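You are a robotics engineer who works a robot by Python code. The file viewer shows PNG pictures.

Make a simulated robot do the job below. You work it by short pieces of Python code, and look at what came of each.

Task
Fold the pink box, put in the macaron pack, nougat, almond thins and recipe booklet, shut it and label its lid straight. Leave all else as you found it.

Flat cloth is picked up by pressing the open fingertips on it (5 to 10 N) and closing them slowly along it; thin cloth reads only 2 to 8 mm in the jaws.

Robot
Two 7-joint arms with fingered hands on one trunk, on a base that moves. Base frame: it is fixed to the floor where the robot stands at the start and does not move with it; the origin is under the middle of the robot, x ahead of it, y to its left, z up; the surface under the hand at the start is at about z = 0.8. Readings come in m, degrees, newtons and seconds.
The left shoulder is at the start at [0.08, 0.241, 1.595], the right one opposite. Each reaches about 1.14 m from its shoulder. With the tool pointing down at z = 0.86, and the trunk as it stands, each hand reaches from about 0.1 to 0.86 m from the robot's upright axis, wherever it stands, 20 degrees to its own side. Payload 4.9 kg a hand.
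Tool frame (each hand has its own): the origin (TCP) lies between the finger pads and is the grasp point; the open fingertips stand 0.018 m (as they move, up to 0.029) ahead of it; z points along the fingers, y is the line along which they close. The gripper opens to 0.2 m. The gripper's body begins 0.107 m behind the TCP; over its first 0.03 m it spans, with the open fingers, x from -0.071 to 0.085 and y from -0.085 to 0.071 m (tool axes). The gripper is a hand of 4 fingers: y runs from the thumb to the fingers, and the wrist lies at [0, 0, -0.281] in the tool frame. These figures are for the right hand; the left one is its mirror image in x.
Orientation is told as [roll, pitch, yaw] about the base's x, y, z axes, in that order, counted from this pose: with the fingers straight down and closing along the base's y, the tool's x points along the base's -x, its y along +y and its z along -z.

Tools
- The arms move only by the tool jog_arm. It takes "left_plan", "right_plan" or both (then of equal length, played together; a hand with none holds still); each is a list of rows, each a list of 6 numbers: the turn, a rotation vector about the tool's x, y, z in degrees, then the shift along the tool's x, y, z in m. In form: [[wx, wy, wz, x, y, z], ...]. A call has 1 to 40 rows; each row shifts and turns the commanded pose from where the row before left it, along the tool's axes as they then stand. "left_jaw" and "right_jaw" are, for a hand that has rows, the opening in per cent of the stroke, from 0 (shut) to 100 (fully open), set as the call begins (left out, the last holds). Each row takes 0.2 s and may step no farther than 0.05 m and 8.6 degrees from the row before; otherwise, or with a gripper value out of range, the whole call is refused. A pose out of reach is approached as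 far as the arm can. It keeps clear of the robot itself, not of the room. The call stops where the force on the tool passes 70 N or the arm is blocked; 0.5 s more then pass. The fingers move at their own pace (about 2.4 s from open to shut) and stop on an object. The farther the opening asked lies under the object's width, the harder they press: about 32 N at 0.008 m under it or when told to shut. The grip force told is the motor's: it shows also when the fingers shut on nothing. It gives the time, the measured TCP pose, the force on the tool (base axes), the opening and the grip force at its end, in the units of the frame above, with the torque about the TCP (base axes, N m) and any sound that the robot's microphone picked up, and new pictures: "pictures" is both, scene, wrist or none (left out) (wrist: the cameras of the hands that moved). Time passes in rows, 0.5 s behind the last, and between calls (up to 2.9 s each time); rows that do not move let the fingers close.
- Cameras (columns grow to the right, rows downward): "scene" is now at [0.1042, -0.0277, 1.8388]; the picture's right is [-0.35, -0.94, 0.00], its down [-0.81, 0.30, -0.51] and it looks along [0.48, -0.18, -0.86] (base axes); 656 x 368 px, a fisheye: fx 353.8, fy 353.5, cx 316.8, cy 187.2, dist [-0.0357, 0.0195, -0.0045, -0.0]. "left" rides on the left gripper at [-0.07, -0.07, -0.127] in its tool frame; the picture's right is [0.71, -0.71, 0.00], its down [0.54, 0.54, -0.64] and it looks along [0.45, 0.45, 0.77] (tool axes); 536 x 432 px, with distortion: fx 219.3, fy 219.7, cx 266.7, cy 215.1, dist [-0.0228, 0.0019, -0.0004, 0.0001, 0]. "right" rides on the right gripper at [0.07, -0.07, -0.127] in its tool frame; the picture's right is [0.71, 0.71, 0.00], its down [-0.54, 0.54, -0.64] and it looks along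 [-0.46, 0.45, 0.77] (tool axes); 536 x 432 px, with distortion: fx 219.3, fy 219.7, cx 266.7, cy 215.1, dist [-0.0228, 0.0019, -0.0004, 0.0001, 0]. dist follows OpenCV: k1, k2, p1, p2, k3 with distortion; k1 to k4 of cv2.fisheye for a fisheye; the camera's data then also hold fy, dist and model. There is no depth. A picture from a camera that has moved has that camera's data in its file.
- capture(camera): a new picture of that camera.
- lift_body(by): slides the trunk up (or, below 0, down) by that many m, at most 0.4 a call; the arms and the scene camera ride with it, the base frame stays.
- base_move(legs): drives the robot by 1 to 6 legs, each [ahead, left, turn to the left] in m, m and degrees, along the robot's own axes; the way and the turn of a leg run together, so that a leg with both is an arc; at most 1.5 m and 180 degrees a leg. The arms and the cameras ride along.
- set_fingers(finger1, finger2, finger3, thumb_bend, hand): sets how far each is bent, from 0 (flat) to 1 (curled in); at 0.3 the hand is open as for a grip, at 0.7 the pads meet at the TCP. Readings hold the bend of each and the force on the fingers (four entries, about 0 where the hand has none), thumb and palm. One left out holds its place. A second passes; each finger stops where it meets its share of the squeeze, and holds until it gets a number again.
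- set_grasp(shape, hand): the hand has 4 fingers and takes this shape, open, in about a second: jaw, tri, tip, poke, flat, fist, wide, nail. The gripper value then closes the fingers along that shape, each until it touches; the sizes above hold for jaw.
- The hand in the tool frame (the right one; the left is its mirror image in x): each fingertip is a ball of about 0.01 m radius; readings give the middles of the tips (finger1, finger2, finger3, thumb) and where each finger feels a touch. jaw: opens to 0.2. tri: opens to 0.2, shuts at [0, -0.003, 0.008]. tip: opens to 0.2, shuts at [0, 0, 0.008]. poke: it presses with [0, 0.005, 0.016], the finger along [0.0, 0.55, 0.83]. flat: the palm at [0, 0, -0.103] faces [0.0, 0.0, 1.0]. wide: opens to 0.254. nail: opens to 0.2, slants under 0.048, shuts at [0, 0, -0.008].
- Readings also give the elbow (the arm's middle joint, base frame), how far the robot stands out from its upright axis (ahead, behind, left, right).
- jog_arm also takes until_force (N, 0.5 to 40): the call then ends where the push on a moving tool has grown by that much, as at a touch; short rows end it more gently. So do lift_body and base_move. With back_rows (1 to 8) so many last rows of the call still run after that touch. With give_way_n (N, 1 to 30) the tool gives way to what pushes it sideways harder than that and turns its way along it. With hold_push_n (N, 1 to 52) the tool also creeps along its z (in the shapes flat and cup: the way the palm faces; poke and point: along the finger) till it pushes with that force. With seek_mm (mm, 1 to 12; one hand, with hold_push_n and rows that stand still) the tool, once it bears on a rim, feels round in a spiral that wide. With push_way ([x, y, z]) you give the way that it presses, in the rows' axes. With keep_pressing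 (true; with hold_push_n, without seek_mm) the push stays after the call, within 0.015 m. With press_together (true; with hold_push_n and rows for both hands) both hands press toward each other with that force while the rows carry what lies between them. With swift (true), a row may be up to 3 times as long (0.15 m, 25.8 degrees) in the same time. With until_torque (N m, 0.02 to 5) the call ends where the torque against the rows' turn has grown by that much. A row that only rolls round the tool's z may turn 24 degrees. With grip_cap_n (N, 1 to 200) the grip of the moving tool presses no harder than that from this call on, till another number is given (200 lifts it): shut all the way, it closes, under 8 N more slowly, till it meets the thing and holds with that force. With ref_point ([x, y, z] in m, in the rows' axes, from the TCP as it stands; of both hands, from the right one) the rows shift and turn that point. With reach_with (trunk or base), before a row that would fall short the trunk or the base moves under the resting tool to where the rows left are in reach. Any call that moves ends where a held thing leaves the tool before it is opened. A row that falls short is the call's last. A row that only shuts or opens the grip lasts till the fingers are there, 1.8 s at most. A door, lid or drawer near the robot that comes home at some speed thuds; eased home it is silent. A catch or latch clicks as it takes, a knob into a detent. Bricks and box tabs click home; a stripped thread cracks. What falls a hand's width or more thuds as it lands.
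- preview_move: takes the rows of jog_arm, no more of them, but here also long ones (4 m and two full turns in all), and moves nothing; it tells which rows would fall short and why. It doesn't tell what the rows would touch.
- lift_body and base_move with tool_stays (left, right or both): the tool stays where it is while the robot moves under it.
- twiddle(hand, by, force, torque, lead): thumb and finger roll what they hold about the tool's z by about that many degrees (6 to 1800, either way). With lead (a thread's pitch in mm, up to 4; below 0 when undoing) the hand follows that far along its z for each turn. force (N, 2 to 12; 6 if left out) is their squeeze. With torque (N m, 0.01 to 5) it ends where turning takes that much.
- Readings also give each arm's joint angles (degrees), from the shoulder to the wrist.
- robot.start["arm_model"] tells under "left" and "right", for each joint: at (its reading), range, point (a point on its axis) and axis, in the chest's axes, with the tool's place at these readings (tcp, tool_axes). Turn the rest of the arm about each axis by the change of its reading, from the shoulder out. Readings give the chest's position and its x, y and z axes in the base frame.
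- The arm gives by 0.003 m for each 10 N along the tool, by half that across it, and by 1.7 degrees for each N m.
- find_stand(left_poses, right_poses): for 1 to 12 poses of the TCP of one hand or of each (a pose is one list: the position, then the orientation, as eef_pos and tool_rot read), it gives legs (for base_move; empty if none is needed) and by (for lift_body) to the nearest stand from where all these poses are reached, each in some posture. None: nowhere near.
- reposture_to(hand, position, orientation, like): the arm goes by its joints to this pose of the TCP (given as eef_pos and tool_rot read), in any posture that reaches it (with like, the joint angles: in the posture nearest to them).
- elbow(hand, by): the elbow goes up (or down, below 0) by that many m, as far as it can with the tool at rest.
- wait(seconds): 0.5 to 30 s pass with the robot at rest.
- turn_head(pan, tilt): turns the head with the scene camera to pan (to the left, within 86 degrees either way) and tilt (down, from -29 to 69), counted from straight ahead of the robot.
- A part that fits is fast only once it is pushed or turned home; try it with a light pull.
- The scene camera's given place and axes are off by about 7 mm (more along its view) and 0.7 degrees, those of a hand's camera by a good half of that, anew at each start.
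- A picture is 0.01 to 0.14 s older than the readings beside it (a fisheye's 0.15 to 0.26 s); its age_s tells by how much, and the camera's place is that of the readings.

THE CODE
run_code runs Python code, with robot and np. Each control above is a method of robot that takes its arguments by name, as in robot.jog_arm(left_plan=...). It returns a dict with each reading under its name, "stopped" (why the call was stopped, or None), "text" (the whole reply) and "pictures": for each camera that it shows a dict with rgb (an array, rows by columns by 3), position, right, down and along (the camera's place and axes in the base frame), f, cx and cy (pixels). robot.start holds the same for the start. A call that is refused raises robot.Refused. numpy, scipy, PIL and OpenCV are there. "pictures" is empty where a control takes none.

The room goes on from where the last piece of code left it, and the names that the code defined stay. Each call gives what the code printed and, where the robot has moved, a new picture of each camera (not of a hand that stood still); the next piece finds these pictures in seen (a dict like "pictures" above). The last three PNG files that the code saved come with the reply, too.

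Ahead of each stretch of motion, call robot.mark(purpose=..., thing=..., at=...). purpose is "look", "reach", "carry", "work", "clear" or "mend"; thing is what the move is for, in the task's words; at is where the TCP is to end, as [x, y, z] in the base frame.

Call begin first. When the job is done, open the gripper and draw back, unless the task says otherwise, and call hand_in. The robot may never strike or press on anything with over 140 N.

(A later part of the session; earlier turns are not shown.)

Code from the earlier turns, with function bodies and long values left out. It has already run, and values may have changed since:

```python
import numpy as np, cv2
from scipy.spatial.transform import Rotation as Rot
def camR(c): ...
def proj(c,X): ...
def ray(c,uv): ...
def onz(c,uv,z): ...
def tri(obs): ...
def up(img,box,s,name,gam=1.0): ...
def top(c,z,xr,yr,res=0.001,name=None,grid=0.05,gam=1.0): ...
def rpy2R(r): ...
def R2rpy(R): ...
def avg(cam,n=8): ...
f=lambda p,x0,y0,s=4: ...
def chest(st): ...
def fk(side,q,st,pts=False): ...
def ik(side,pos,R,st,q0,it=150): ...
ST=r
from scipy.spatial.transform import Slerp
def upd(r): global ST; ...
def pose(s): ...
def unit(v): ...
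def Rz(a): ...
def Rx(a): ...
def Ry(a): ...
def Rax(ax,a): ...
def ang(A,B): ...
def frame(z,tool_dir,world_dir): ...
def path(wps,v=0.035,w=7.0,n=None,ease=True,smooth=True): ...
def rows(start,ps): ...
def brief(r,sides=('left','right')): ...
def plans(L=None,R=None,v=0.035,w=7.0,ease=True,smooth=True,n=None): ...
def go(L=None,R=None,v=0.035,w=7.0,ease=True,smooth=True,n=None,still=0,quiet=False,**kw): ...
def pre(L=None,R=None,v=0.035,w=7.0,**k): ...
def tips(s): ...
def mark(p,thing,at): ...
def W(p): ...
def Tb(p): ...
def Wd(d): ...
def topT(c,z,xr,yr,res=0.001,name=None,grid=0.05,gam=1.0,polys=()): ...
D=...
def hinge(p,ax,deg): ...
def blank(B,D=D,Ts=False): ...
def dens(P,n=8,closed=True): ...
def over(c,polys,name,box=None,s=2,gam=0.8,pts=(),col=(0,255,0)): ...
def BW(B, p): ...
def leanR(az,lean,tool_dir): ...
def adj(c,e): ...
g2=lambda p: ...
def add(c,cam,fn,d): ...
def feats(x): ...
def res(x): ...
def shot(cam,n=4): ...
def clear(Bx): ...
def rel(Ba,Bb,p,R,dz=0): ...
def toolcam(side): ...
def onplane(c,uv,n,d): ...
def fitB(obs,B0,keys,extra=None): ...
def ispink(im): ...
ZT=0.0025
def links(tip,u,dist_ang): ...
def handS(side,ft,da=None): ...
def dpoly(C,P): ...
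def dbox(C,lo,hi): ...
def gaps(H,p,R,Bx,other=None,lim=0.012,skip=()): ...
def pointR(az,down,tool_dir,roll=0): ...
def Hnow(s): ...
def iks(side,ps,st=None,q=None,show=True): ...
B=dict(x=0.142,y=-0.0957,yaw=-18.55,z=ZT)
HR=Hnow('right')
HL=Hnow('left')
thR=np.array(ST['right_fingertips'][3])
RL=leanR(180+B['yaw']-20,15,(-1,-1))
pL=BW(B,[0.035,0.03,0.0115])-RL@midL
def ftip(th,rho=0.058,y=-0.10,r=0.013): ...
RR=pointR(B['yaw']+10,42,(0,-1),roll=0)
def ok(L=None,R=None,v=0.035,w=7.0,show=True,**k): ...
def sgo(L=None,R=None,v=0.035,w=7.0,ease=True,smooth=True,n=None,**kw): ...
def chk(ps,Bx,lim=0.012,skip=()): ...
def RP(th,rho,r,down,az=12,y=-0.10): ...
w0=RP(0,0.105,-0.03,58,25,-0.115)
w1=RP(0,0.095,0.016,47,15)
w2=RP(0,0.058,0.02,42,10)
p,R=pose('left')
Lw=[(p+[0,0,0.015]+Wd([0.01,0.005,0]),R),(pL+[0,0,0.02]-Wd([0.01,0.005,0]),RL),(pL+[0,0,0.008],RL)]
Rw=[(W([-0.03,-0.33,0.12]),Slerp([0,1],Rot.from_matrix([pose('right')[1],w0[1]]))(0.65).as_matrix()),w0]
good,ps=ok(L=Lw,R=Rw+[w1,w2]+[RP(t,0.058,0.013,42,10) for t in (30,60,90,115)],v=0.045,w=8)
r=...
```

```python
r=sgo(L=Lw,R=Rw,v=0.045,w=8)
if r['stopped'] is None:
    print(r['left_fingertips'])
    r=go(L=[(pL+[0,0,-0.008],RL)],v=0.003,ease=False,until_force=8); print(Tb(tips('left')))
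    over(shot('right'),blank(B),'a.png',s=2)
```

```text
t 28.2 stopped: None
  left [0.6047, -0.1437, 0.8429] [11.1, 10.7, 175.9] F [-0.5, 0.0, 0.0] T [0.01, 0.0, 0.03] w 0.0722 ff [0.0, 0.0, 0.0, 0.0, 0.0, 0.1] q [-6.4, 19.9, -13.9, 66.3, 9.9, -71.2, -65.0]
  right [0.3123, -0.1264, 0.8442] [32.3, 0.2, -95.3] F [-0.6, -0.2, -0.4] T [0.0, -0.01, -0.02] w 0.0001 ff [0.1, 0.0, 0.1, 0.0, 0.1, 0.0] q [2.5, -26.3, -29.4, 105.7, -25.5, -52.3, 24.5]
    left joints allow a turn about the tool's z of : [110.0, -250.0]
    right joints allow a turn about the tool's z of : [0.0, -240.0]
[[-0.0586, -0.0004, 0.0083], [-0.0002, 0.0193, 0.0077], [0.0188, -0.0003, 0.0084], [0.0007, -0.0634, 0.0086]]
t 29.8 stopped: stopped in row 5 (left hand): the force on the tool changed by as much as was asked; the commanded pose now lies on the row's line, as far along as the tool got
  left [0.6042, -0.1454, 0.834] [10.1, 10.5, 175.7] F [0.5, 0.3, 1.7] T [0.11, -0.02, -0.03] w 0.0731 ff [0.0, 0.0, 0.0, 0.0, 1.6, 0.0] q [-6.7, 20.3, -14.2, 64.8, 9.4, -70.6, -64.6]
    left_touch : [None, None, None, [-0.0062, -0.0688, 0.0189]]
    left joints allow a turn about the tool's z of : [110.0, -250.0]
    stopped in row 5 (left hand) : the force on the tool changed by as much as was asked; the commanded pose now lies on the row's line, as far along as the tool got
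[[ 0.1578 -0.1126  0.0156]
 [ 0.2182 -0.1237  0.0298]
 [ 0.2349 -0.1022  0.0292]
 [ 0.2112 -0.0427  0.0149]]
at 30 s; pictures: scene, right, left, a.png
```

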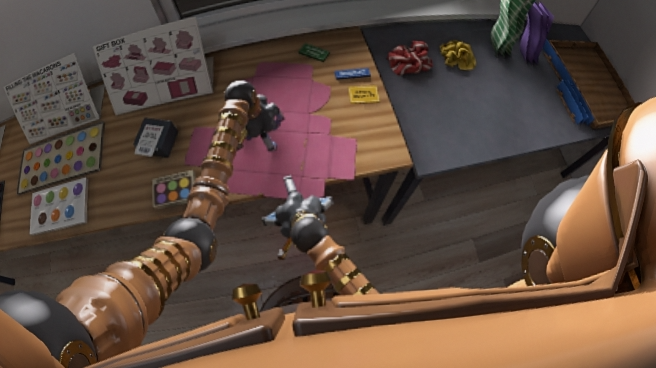

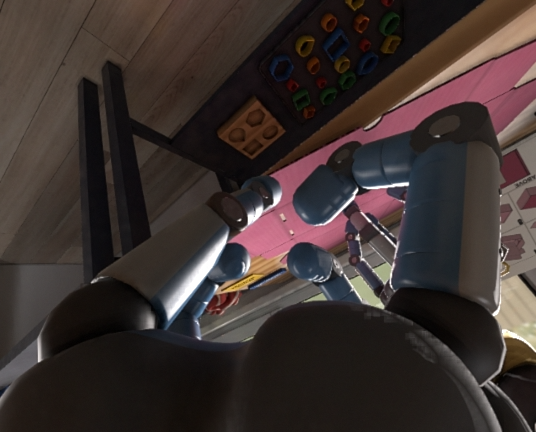

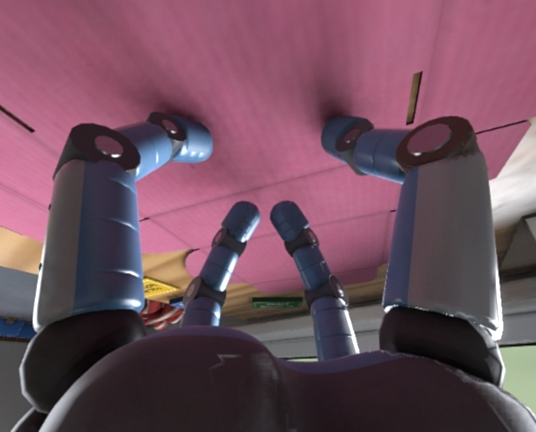

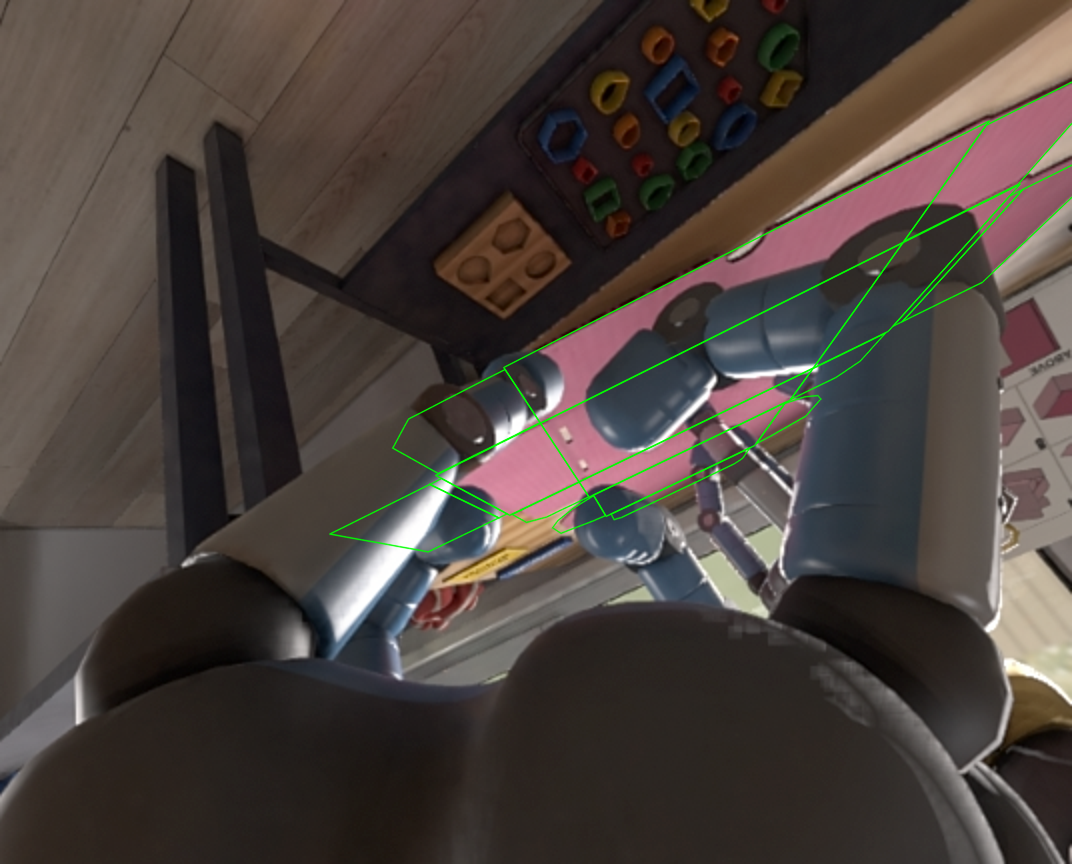

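```python
mark('work','pink box front wall',RP(105,0.058,0.013,42,10)[0])
p,R=pose('left')
r=sgo(L=[(p+[0,0,-0.0045],R)],R=[w1,w2],v=0.025,w=6)
arc=[RP(t,0.058,0.013,42,10) for t in (5,20,35,50,65,80,95,105)]
r=sgo(R=arc,v=0.012,still=4,pictures='both')
Sx=shot('scene'); over(Sx,blank({**B,'F':105}),'a.png',box=(170,40,400,240),s=4.5)
```

```text
t 31.4 stopped: None
  left [0.6039, -0.1449, 0.8336] [9.7, 10.5, 175.7] F [-0.5, 0.2, 7.5] T [0.52, -0.02, 0.06] w 0.0725 ff [0.0, 0.1, 0.1, 0.1, 7.5, 0.1] q [-6.9, 20.5, -14.3, 64.4, 8.9, -70.6, -64.2]
  right [0.3591, -0.1369, 0.7913] [47.9, -0.1, -110.4] F [0.6, 0.3, -0.5] T [0.02, 0.01, 0.0] w 0.0001 ff [0.0, 0.0, 0.0, 0.1, 0.1, 0.0] q [3.2, -18.5, -37.3, 84.2, -61.7, -43.7, 74.5]
    left_touch : [None, None, None, [-0.0064, -0.0686, 0.0191]]
    left joints allow a turn about the tool's z of : [110.0, -250.0]
    right joints allow a turn about the tool's z of : [10.0, -250.0]
t 34.5 stopped: None
  right [0.407, -0.1661, 0.8674] [47.9, 0.2, -110.4] F [-3.0, 0.3, -2.6] T [0.01, 0.05, 0.02] w 0.0001 ff [0.0, 0.0, 0.0, 0.0, 4.0, 0.0] q [2.8, -17.9, -33.7, 96.3, -49.3, -47.9, 57.9]
    left_mean force : [3.54, -1.45, 10.94]
    left_touch : [[-0.0617, -0.0088, 0.0179], None, None, [-0.0066, -0.0661, 0.0198]]
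    right_mean force : [-4.6, -0.01, -2.08]
    right_touch : [None, None, None, [-0.0014, 0.0064, 0.0134]]
    right joints allow a turn about the tool's z of : [20.0, -240.0]
at 35 s; pictures: scene, right, a.png
```

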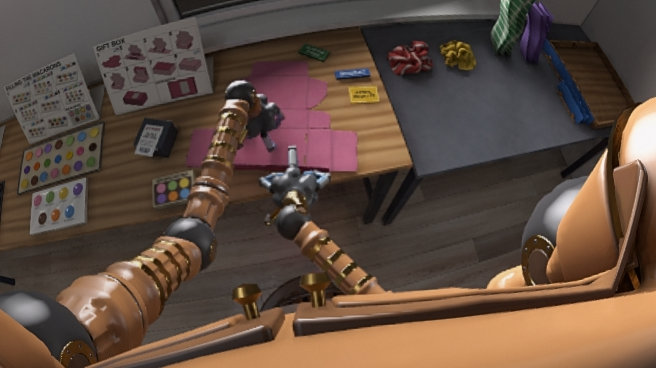

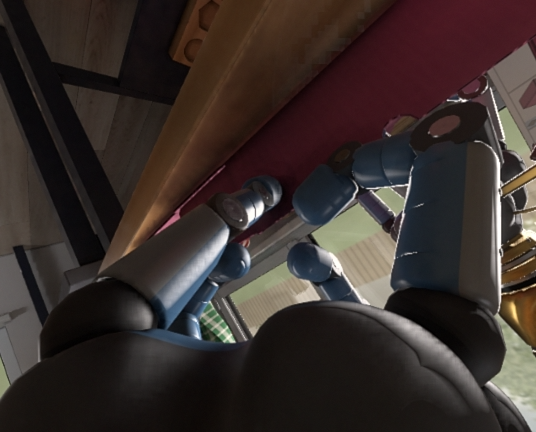

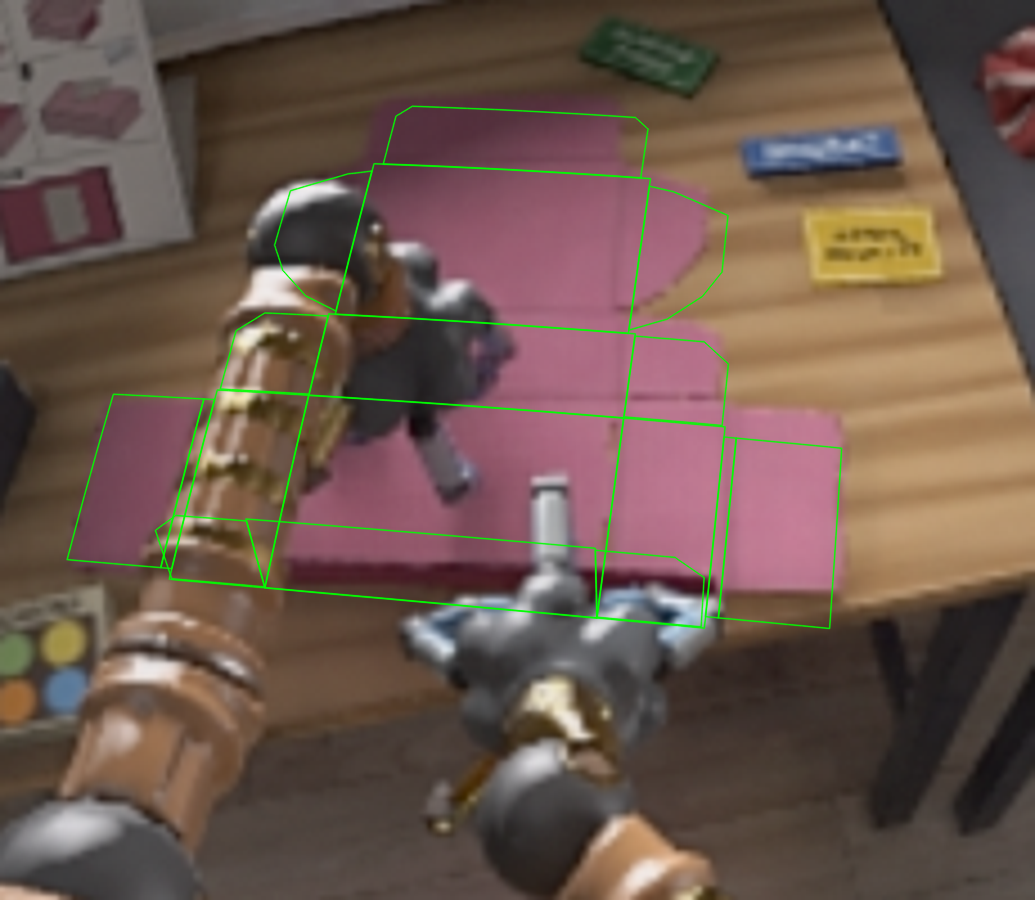

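```python
Lx=shot('left'); Rx_=shot('right')
g=lambda p:f(p,170,40,4.5)
obs=[(Sx,'iR',2,g((843,414))),(Sx,'iR',1,g((843,592))),(Sx,'base',3,g((618,397))),(Sx,'lid',0,g((622,308))),(Sx,'iL',2,g((116,400))),(Sx,'wR',4,g((707,190)))]
obs[0]=(Sx,'iR',2,g((843,414))); 
for k in ('iR','iL'): print(k,Tb(blank(B)[k]))
B=fitB(obs,B,['x','y','yaw'])
for F_ in (70,80): print(F_,Tb(blank({**B,'F':F_})['F']))
Bx={**B,'F':75}
over(Sx,blank(Bx),'a.png',box=(170,40,400,240),s=4.5); over(Rx_,blank(Bx),'b.png',s=2,gam=0.6); over(Lx,blank(Bx),'c.png',s=2)
```

```text
iR [[ 0.008  -0.2676  0.004 ]
 [-0.0168 -0.3416  0.004 ]
 [ 0.1203 -0.3876  0.004 ]
 [ 0.1451 -0.3136  0.004 ]]
iL [[0.1389 0.1222 0.004 ]
 [0.1637 0.1962 0.004 ]
 [0.3008 0.1502 0.004 ]
 [0.276  0.0762 0.004 ]]
rms 0.71 {'x': np.float64(0.1523), 'y': np.float64(-0.1025), 'yaw': np.float64(-14.9195)}
70 [[ 0.0428 -0.1989  0.004 ]
 [ 0.0179 -0.1922  0.0748]
 [ 0.0803  0.0422  0.0748]
 [ 0.1052  0.0356  0.004 ]]
80 [[ 0.0428 -0.1989  0.004 ]
 [ 0.0301 -0.1955  0.0782]
 [ 0.0926  0.0389  0.0782]
 [ 0.1052  0.0356  0.004 ]]
at 35 s; pictures: a.png, b.png, c.png
```

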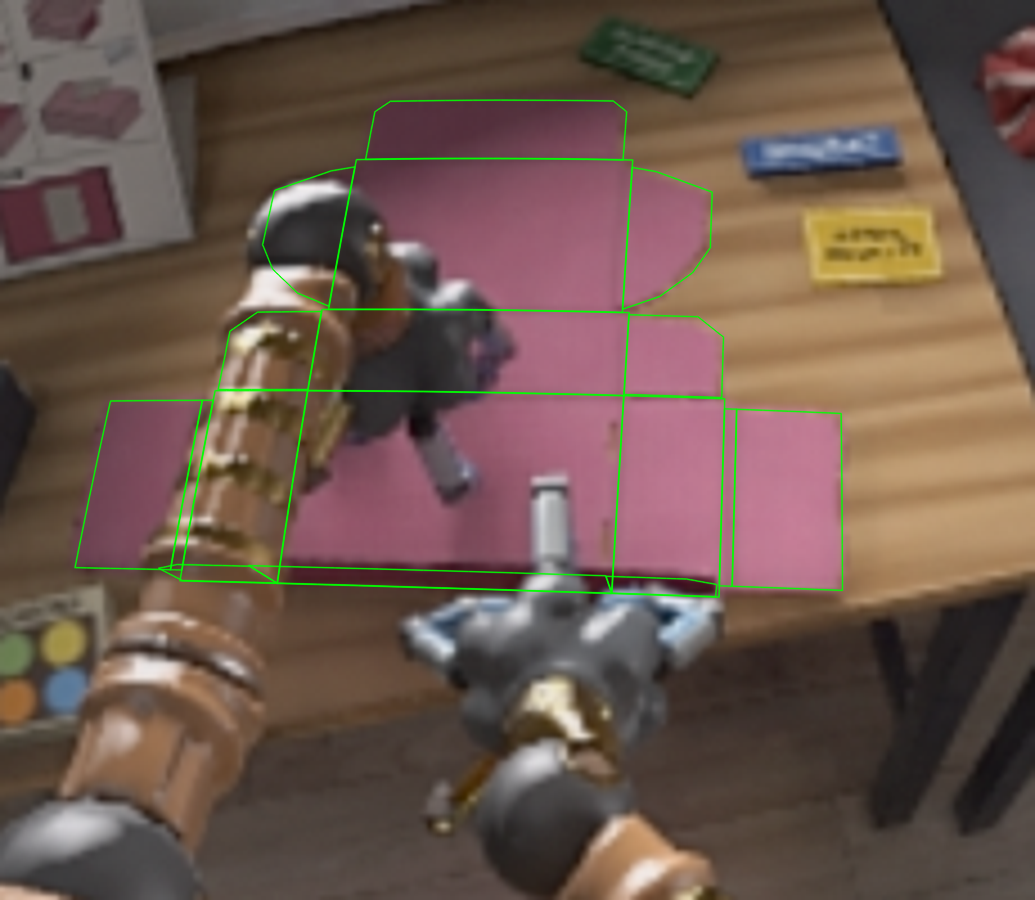

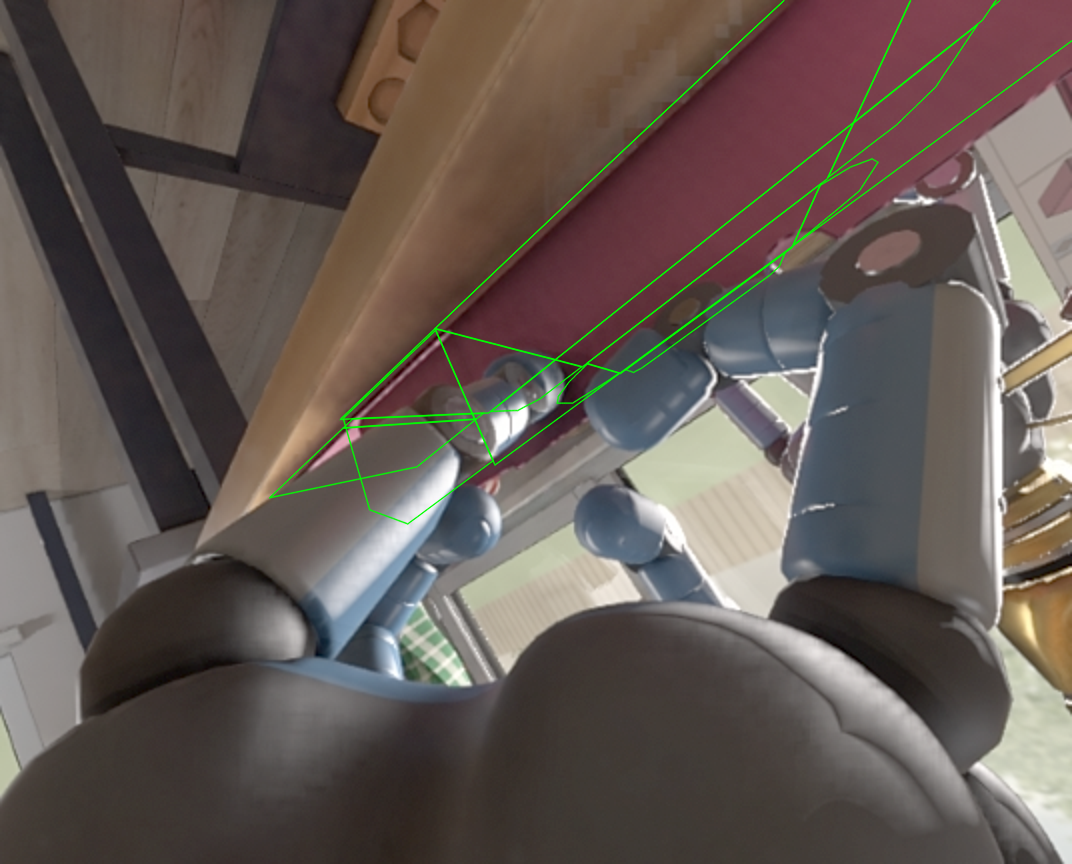

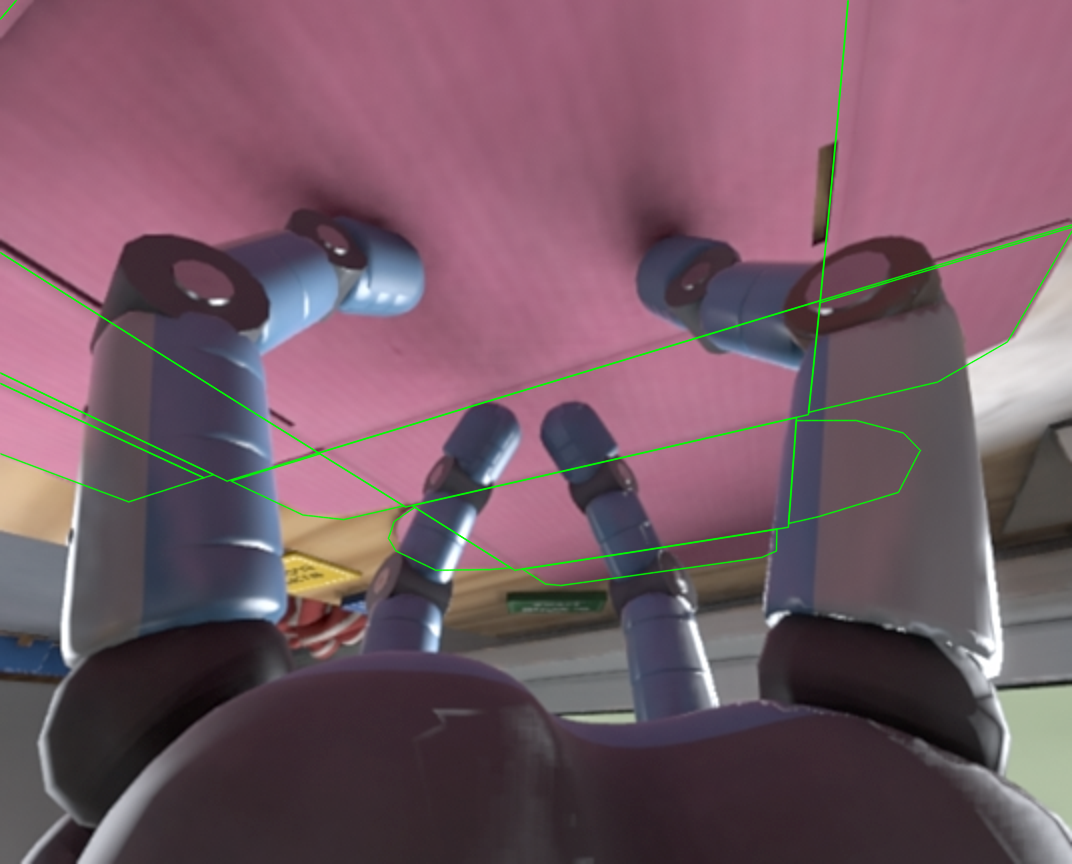

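```python
def BL(Bx,P):
    T=blank(Bx,D,True)[1]['base']; return (np.asarray(P)-T[:3,3])@T[:3,:3]
p,R=pose('right'); t_=BL(B,p+R@np.array(ST['right_touch'][3])); print(t_,np.degrees(np.arctan2(t_[2],-(t_[0]+D['a'])))); print(BL(B,tips('right')[3]),BL(B,tips('left')))
pl_,Rl_=pose('left'); c_=(tips('left')[0]+tips('left')[3])/2
HL=Hnow('left')
def RP(th,rho,r,down=42,az=7,y=-0.10):
    R_=pointR(B['yaw']+az,down,(0,-1)); return (ftip(th,rho,y,r)-R_@thR,R_)
arc=[RP(80,0.06,0.011,y=-0.07),RP(90,0.06,0.011,y=-0.04),RP(103,0.06,0.011,y=-0.03),RP(116,0.06,0.011,y=-0.03)]
for a_,t in zip(arc,(80,90,103,116)): print(gaps(HR,*a_,{**B,'F':t},(HL,pl_,Rl_),lim=0.02),gaps(HL,pl_,Rl_,{**B,'F':t},skip=('table','base')))
ok(R=arc)
```

```text
[-0.0917 -0.0919  0.0592] 79.7742064849355
[-0.1001 -0.0914  0.0586] [[ 0.0048 -0.0073  0.013 ]
 [ 0.0706 -0.0046  0.0274]
 [ 0.0814  0.0205  0.0269]
 [ 0.0424  0.0706  0.0118]]
{'F:th': 6, 'F:thtip': -2} {}
{'F:th': 7, 'F:thtip': -2} {}
{'F:th': 7, 'F:thtip': -2} {}
{'F:th': 7, 'F:thtip': -2, 'hand:f2': 9, 'hand:thtip': 9} {'F:f1': 3}
{'right': 4} ['every row is in reach']
at 35 s; pictures: scene
```

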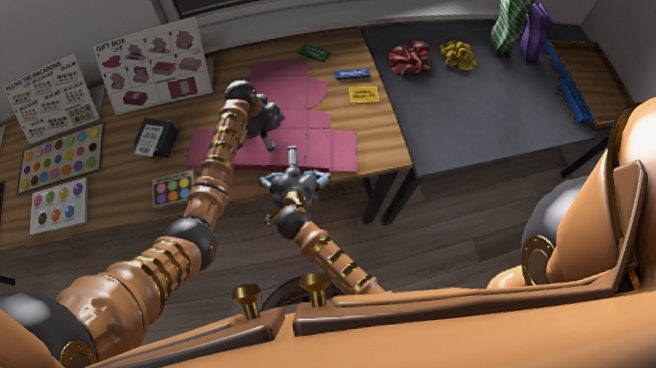

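```python
p,R=pose('left')
r=go(L=[(p+[0,0,-0.006],R)],n=2,ease=False)
arc=[RP(81,0.06,0.010,y=-0.075),RP(90,0.06,0.009,y=-0.05),RP(103,0.06,0.009,y=-0.045),RP(114,0.06,0.009,y=-0.045)]
mark('work','pink box front wall',arc[-1][0])
r=sgo(R=arc,v=0.012,still=3)
print(BL(B,tips('right')[3]))
Sx1=shot('scene'); Rx1=shot('right')
r=sgo(R=[RP(95,0.06,0.012,y=-0.045),RP(75,0.06,0.02,y=-0.045)],v=0.015)
Sx=shot('scene'); Rx_=shot('right'); Lx=shot('left')
over(Sx1,blank({**B,'F':114}),'a.png',box=(170,110,400,220),s=4.5); over(Sx,blank({**B,'F':90}),'b.png',box=(170,110,400,220),s=4.5); over(Rx_,blank({**B,'F':90}),'c.png',s=2,gam=0.6)
```

```text
t 35.4 stopped: None
  left [0.6039, -0.1453, 0.8319] [9.3, 10.7, 175.0] F [1.2, 2.4, 18.6] T [0.92, 0.09, -0.28] w 0.0692 ff [4.2, 0.0, 0.0, 0.0, 15.1, 0.1] q [-7.0, 21.0, -14.5, 63.4, 8.9, -70.0, -64.8]
    left_touch : [[-0.053, 0.0004, 0.0209], None, None, [-0.0056, -0.0648, 0.0192]]
    right_touch : [None, None, None, [-0.0014, 0.0065, 0.0121]]
    left joints allow a turn about the tool's z of : [110.0, -250.0]
t 38.1 stopped: None
  right [0.4602, -0.1418, 0.8672] [47.9, -0.1, -109.9] F [-3.3, 2.4, 0.4] T [0.03, 0.06, -0.03] w 0.0001 ff [0.0, 0.0, 0.1, 0.1, 3.8, 0.0] q [2.9, -8.7, -39.7, 89.8, -46.8, -53.0, 61.5]
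    left_mean force : [2.69, -0.09, 18.42]
    left_touch : [[-0.0537, -0.0012, 0.0197], None, None, [-0.0058, -0.0648, 0.019]]
    right_mean force : [-3.52, 2.06, -0.23]
    right_touch : [None, None, None, [-0.0064, -0.0017, 0.02]]
    right joints allow a turn about the tool's z of : [110.0, -230.0]
[-0.0646 -0.0452  0.0568]
t 39.8 stopped: None
  right [0.4138, -0.1169, 0.861] [48.2, -0.2, -109.5] F [-0.9, -0.1, 0.0] T [0.02, -0.04, -0.01] w 0.0001 ff [0.0, 0.0, 0.0, 0.0, 0.3, 0.1] q [1.5, -13.3, -40.4, 91.2, -52.1, -52.8, 65.2]
    left_touch : [[-0.0532, -0.001, 0.0197], None, None, [-0.0057, -0.0653, 0.0193]]
    right joints allow a turn about the tool's z of : [60.0, -240.0]
at 40 s; pictures: scene, right, a.png, b.png, c.png
```

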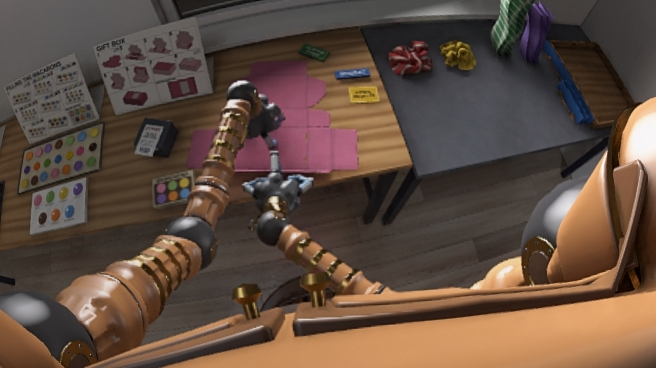

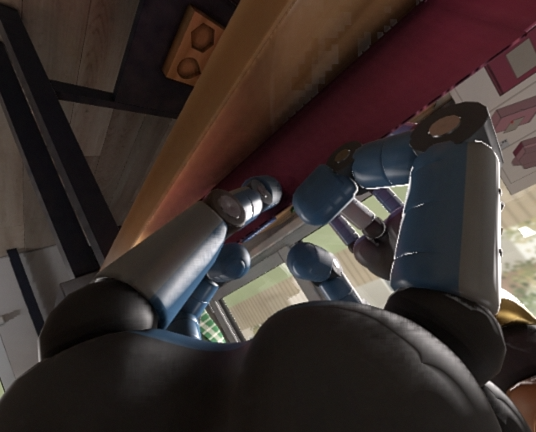

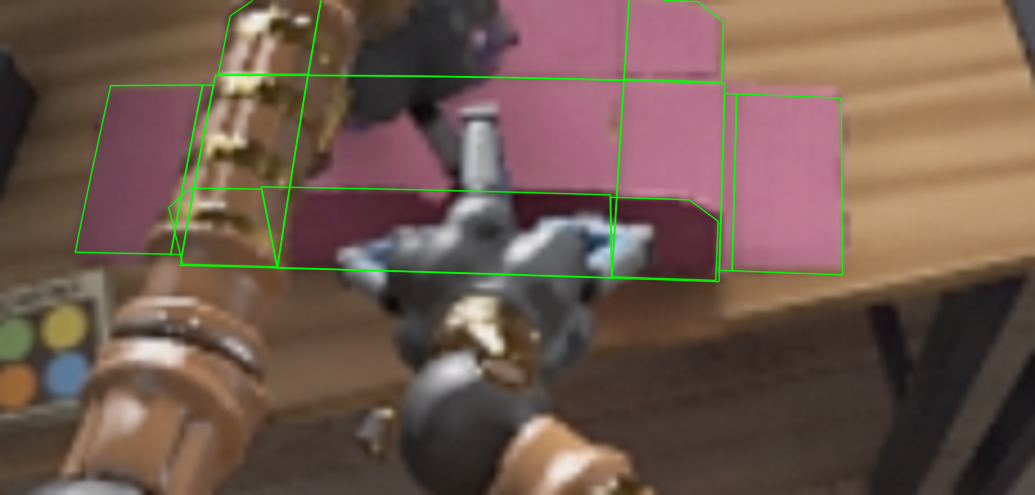

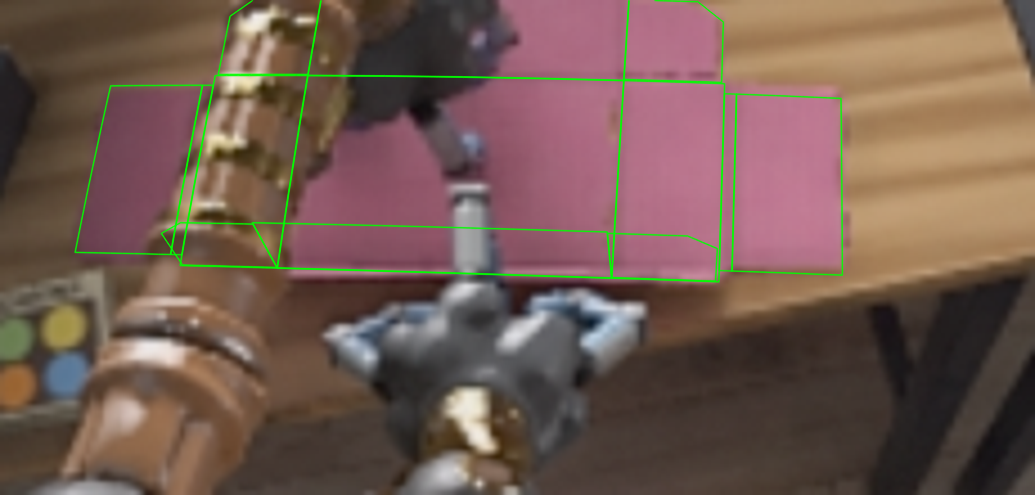

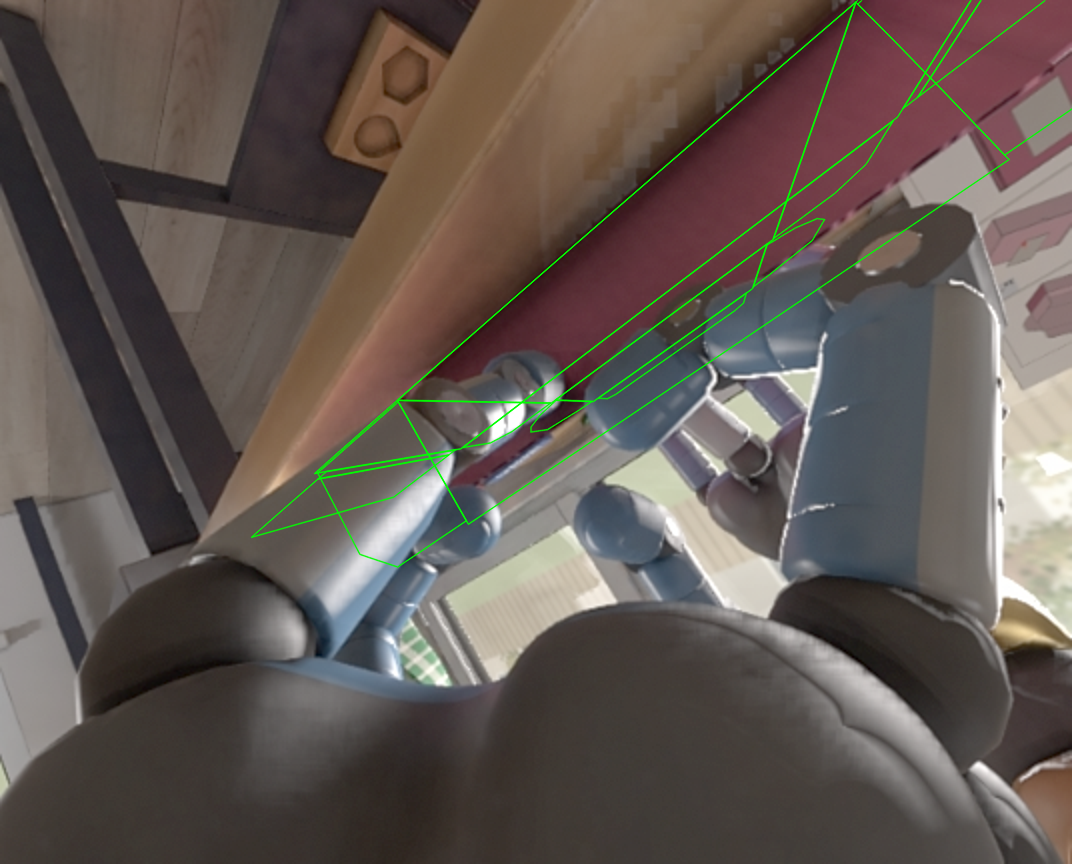

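```python
obs=[(Sx,'iR',2,f((843,96),170,110,4.5)),(Sx,'iR',1,f((845,273),170,110,4.5)),(Sx,'base',3,f((620,76),170,110,4.5)),(Sx,'iL',2,f((115,86),170,110,4.5)),(Rx_,'F',3,g2((858,3))),(Rx_,'F',2,g2((972,132))),(Rx_,'F',0,g2((402,398)))]
B=fitB(obs,{**B,'F':65},['x','y','yaw','F'])
FLAT={s:[[(-1 if s=='left' else 1)*0.059,0,0.019],[0,0.059,0.019],[(1 if s=='left' else -1)*0.059,0,0.019],[0,-0.059,0.019]] for s in ('left','right')}
HF={s:handS(s,FLAT[s],[0]*4) for s in FLAT}
B1=dict(x=0.044,y=-0.143,yaw=0,z=ZT,F=B['F'])
def PT(Bx,panel,p):
    T=blank(Bx,D,True)[1][panel]; return T[:3,:3]@np.asarray(p,float)+T[:3,3]
def PN(Bx,panel): return blank(Bx,D,True)[1][panel][:3,:3]
def fork(Bx,camside,off,rho=0.10,ytip=-0.085,incl=8,yaw=0,droll=0):
    "flat right hand along the back crease; off = axis offset to the inner side of the wall"
    N=PN(Bx,'B'); z=Rz(yaw)@unit(PN(Bx,'base')[:,1]*np.cos(np.radians(incl))-np.array([0,0,1])*np.sin(np.radians(incl)))
    d={'in':N[:,2],'up':N[:,0],'out':-N[:,2],'down':-N[:,0]}[camside]
    R_=frame(z,(1,-1),d)@Rz(droll)
    return PT(Bx,'B',[D['a']+rho,ytip,off])-R_[:,2]*0.019,R_
def stL(dz): return {**ST,'chest position':np.array(ST['chest position'])+[0,0,dz]}
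for dz in (-0.1,-0.2,-0.3):
  for cs in ('in','up'):
    seq=[fork({**B1,'tilt':20,'B':-8},cs,0.01,ytip=-0.22)]+[fork({**B1,'B':t},cs,0.028) for t in (30,50,70,90,110)]
    q=np.array([35,25,-10,80,0,-100,0.]); o=[]
    q=iks('right',[seq[0]]*3,stL(dz),q,False)
    for s_ in seq: q,e=ik('right',*s_,stL(dz),q); o.append((q.round(0).tolist(),round(e,3)))
    print(dz,cs,o[0],o[1],o[-1])
for t in (20,30,50,70,90,110): print(t,gaps(HF['right'],*fork({**B1,'B':t},'in',0.028),{**B1,'B':t}))
print(gaps(HF['right'],*fork({**B1,'tilt':20,'B':-8},'in',0.01),{**B1,'tilt':20,'B':-8,'lid':-5}))
```

```text
rms 6.56 {'x': np.float64(0.1545), 'y': np.float64(-0.1016), 'yaw': np.float64(-14.8824), 'F': np.float64(104.635)}
-0.1 in ([24.0, 43.0, 2.0, 15.0, 67.0, -102.0, -4.0], np.float64(0.031)) ([12.0, 38.0, 4.0, 21.0, 72.0, -98.0, -18.0], np.float64(0.0)) ([14.0, 10.0, 4.0, 67.0, 77.0, -105.0, -81.0], np.float64(0.0))
-0.1 up ([23.0, 40.0, 8.0, 21.0, 63.0, -104.0, 89.0], np.float64(0.033)) ([11.0, 38.0, 9.0, 21.0, 68.0, -99.0, 72.0], np.float64(0.0)) ([10.0, 10.0, 9.0, 67.0, 76.0, -106.0, 9.0], np.float64(0.0))
-0.2 in ([23.0, 39.0, 3.0, 35.0, 72.0, -111.0, 12.0], np.float64(0.0)) ([11.0, 26.0, 4.0, 56.0, 78.0, -103.0, 5.0], np.float64(0.0)) ([14.0, 7.0, 4.0, 85.0, 82.0, -108.0, -65.0], np.float64(0.0))
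-0.2 up ([25.0, 52.0, -10.0, 7.0, 80.0, -107.0, 88.0], np.float64(0.014)) ([13.0, 50.0, -5.0, 7.0, 81.0, -103.0, 70.0], np.float64(0.048)) ([15.0, 44.0, 4.0, 7.0, 72.0, -113.0, -16.0], np.float64(0.127))
-0.3 in ([33.0, 35.0, -16.0, 58.0, 91.0, -109.0, 32.0], np.float64(0.0)) ([25.0, 26.0, -18.0, 73.0, 91.0, -99.0, 21.0], np.float64(0.0)) ([32.0, 8.0, -17.0, 98.0, 89.0, -106.0, -51.0], np.float64(0.0))
-0.3 up ([46.0, 39.0, -44.0, 58.0, 108.0, -100.0, 120.0], np.float64(0.0)) ([42.0, 30.0, -46.0, 73.0, 103.0, -89.0, 110.0], np.float64(0.0)) ([56.0, 11.0, -45.0, 98.0, 93.0, -102.0, 39.0], np.float64(0.0))
20 {'B:f3': -3, 'B:f3tip': 0, 'lid:f2': -3, 'lid:f2tip': 0, 'lid:f3': 6, 'lid:f3tip': 8, 'eBR:f3': -10, 'wR:f2': -10, 'wR:f3': 8, 'table:f3': -2, 'table:f3tip': -3, 'table:palm': 6}
30 {'B:f3': -3, 'B:f3tip': 0, 'lid:f2': -3, 'lid:f2tip': 0, 'lid:f3': 5, 'lid:f3tip': 8, 'eBR:f3': -9, 'wR:f2': -9, 'wR:f3': 8, 'table:f3': 9, 'table:f3tip': 7}
50 {'B:f3': -2, 'B:f3tip': 1, 'lid:f2': -2, 'lid:f2tip': 1, 'lid:f3': 5, 'lid:f3tip': 8, 'eBR:f3': -6, 'wR:f2': -6, 'wR:f3': 7}
70 {'B:f3': -1, 'B:f3tip': 1, 'lid:f2': -1, 'lid:f2tip': 1, 'lid:f3': 5, 'lid:f3tip': 8, 'eBR:f3': -2, 'wR:f2': -3, 'wR:f3': 7}
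90 {'B:f3': 1, 'B:f3tip': 1, 'lid:f2': 1, 'lid:f2tip': 1, 'lid:f3': 6, 'lid:f3tip': 9, 'eBR:f3': 1, 'wR:f2': 1, 'wR:f3': 8}
110 {'B:f3': 1, 'B:f3tip': 1, 'lid:f2': 1, 'lid:f2tip': 1, 'lid:f3': 7, 'lid:f3tip': 9, 'eBR:f3': 3, 'wR:f2': 4, 'wR:f3': 9}
{'lid:f2': 9, 'eBR:f3': 5, 'wR:f2': 1}
at 40 s; pictures: none, as the robot has not moved
```

```python
B=dict(x=0.1545,y=-0.1016,yaw=-14.9,z=ZT,F=62); B1['F']=62
over(Rx_,{'F':blank(B)['F']},'c.png',s=1.5,gam=0.6)
def JAW(s,pc):
    r_=0.01+pc*0.001; k=-1 if s=='left' else 1
    return [[k*r_,0,0.008],[0,r_,0.008],[-k*r_,0,0.008],[0,-r_,0.008]]
HL=handS('left',JAW('left',55))
RL=leanR(180+B['yaw'],0,(-1,-1)); pL=BW(B,[-0.069+0.046,0,0.0205])
print(gaps(HL,pL,RL,B,skip=('table',)))
p,R=pose('left'); pr,Rr=pose('right')
Lw=[(p+[0,0,0.02],R),(pL+[0,0,0.025]+Wd([0.015,0,0]),RL),(pL+[0,0,0.006],RL)]
B1s={**B1,'tilt':20,'B':-8,'lid':-5}
pf,Rf=fork(B1s,'in',0.012,ytip=-0.25); print(Tb(pf))
Rmid=Slerp([0,1],Rot.from_matrix([Rr,Rf]))
Rw=[(pr+Wd([-0.02,-0.06,0.03]),Rmid(0.1).as_matrix()),(W([0.0,-0.36,0.17]),Rmid(0.55).as_matrix()),(W([0.10,-0.47,0.18]),Rmid(0.8).as_matrix())]
print(ang(Rr,Rf))
good,ps=ok(L=Lw,R=Rw,v=0.04,w=8); chk(ps,B,skip=('base','table'))
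```

```text
{'base:f1': 8, 'base:f1tip': -1, 'base:f2': 8, 'base:f2tip': -1, 'base:f3': 8, 'base:f3tip': -1, 'base:th': 8, 'base:thtip': -1, 'F:f1': 6, 'F:f1tip': 3, 'F:th': 6, 'F:thtip': 3}
[ 0.2114 -0.4118  0.0817]
109.33153620895912
{'left': 14, 'right': 14} ['every row is in reach']
0 right {'F:th': 1, 'F:thtip': -6}
1 right {'F:th': 5, 'F:thtip': -4}
2 right {'F:thtip': 8, 'eFR:thtip': 9}
13 left {'F:th': 9, 'F:thtip': 9}
at 40 s; pictures: scene, c.png
```

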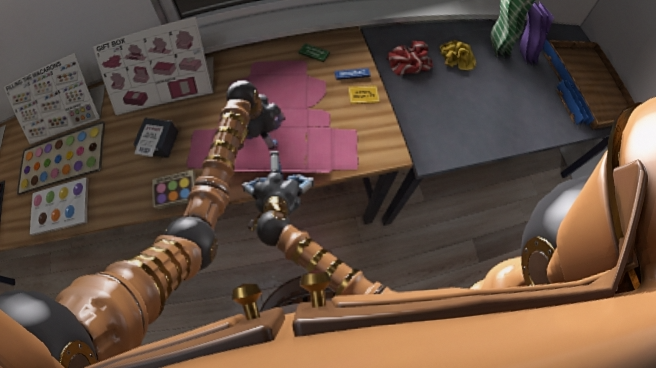

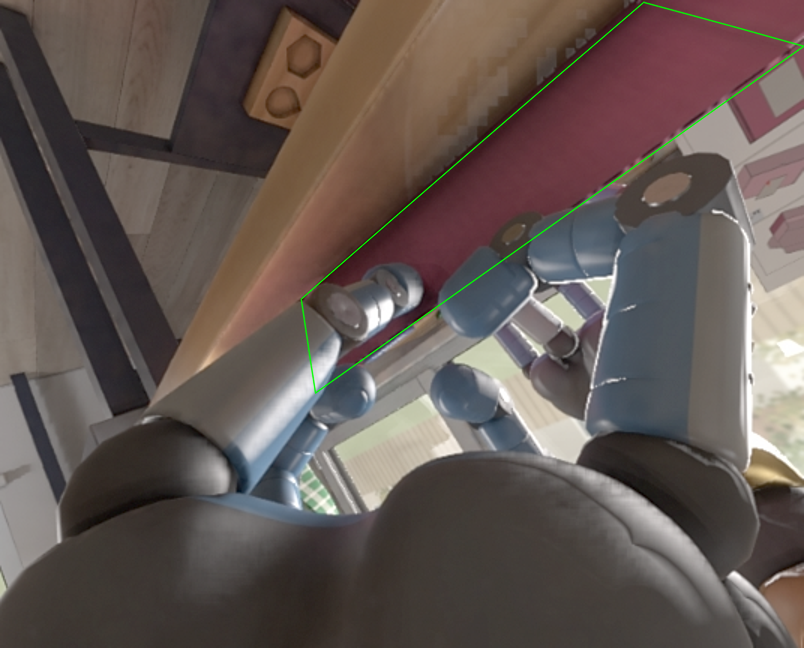

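```python
Rw=[(pr+Wd([-0.035,-0.025,0.01]),Rmid(0.04).as_matrix()),(W([-0.02,-0.33,0.16]),Rmid(0.5).as_matrix()),(W([0.10,-0.47,0.20]),Rmid(0.8).as_matrix())]
mark('reach','pink box',pL)
r=sgo(L=Lw,R=Rw,v=0.04,w=8,left_jaw=55,pictures='both'); print(r['left_fingertips'])
Lx=shot('left'); over(Lx,blank(B),'a.png',s=2)
```

```text
t 43.5 stopped: None
  left [0.5237, -0.1219, 0.8231] [1.2, -0.3, -161.8] F [1.4, 1.5, 3.4] T [0.15, -0.04, -0.1] w 0.1108 ff [0.0, 0.1, 1.2, 0.0, 2.0, 0.0] q [-11.0, 17.3, -12.2, 68.4, 4.6, -84.4, -37.5]
  right [0.4181, -0.4833, 0.9979] [-35.5, 57.8, -148.2] F [-1.2, -0.1, -0.3] T [0.05, -0.04, -0.01] w 0.0001 ff [0.1, 0.0, 0.0, 0.1, 0.0, 0.0] q [31.1, 19.9, 5.9, 67.0, 57.2, -115.4, 2.4]
    left_touch : [None, None, [0.0645, -0.0054, 0.0186], [0.0029, -0.0691, 0.0173]]
    left joints allow a turn about the tool's z of : [140.0, -220.0]
    right joints allow a turn about the tool's z of : [170.0, -170.0]
[[-0.0648, -0.0005, 0.008], [-0.0003, 0.0646, 0.0087], [0.0643, -0.0008, 0.0075], [-0.0002, -0.0651, 0.0075]]
at 43 s; pictures: scene, right, left, a.png
```

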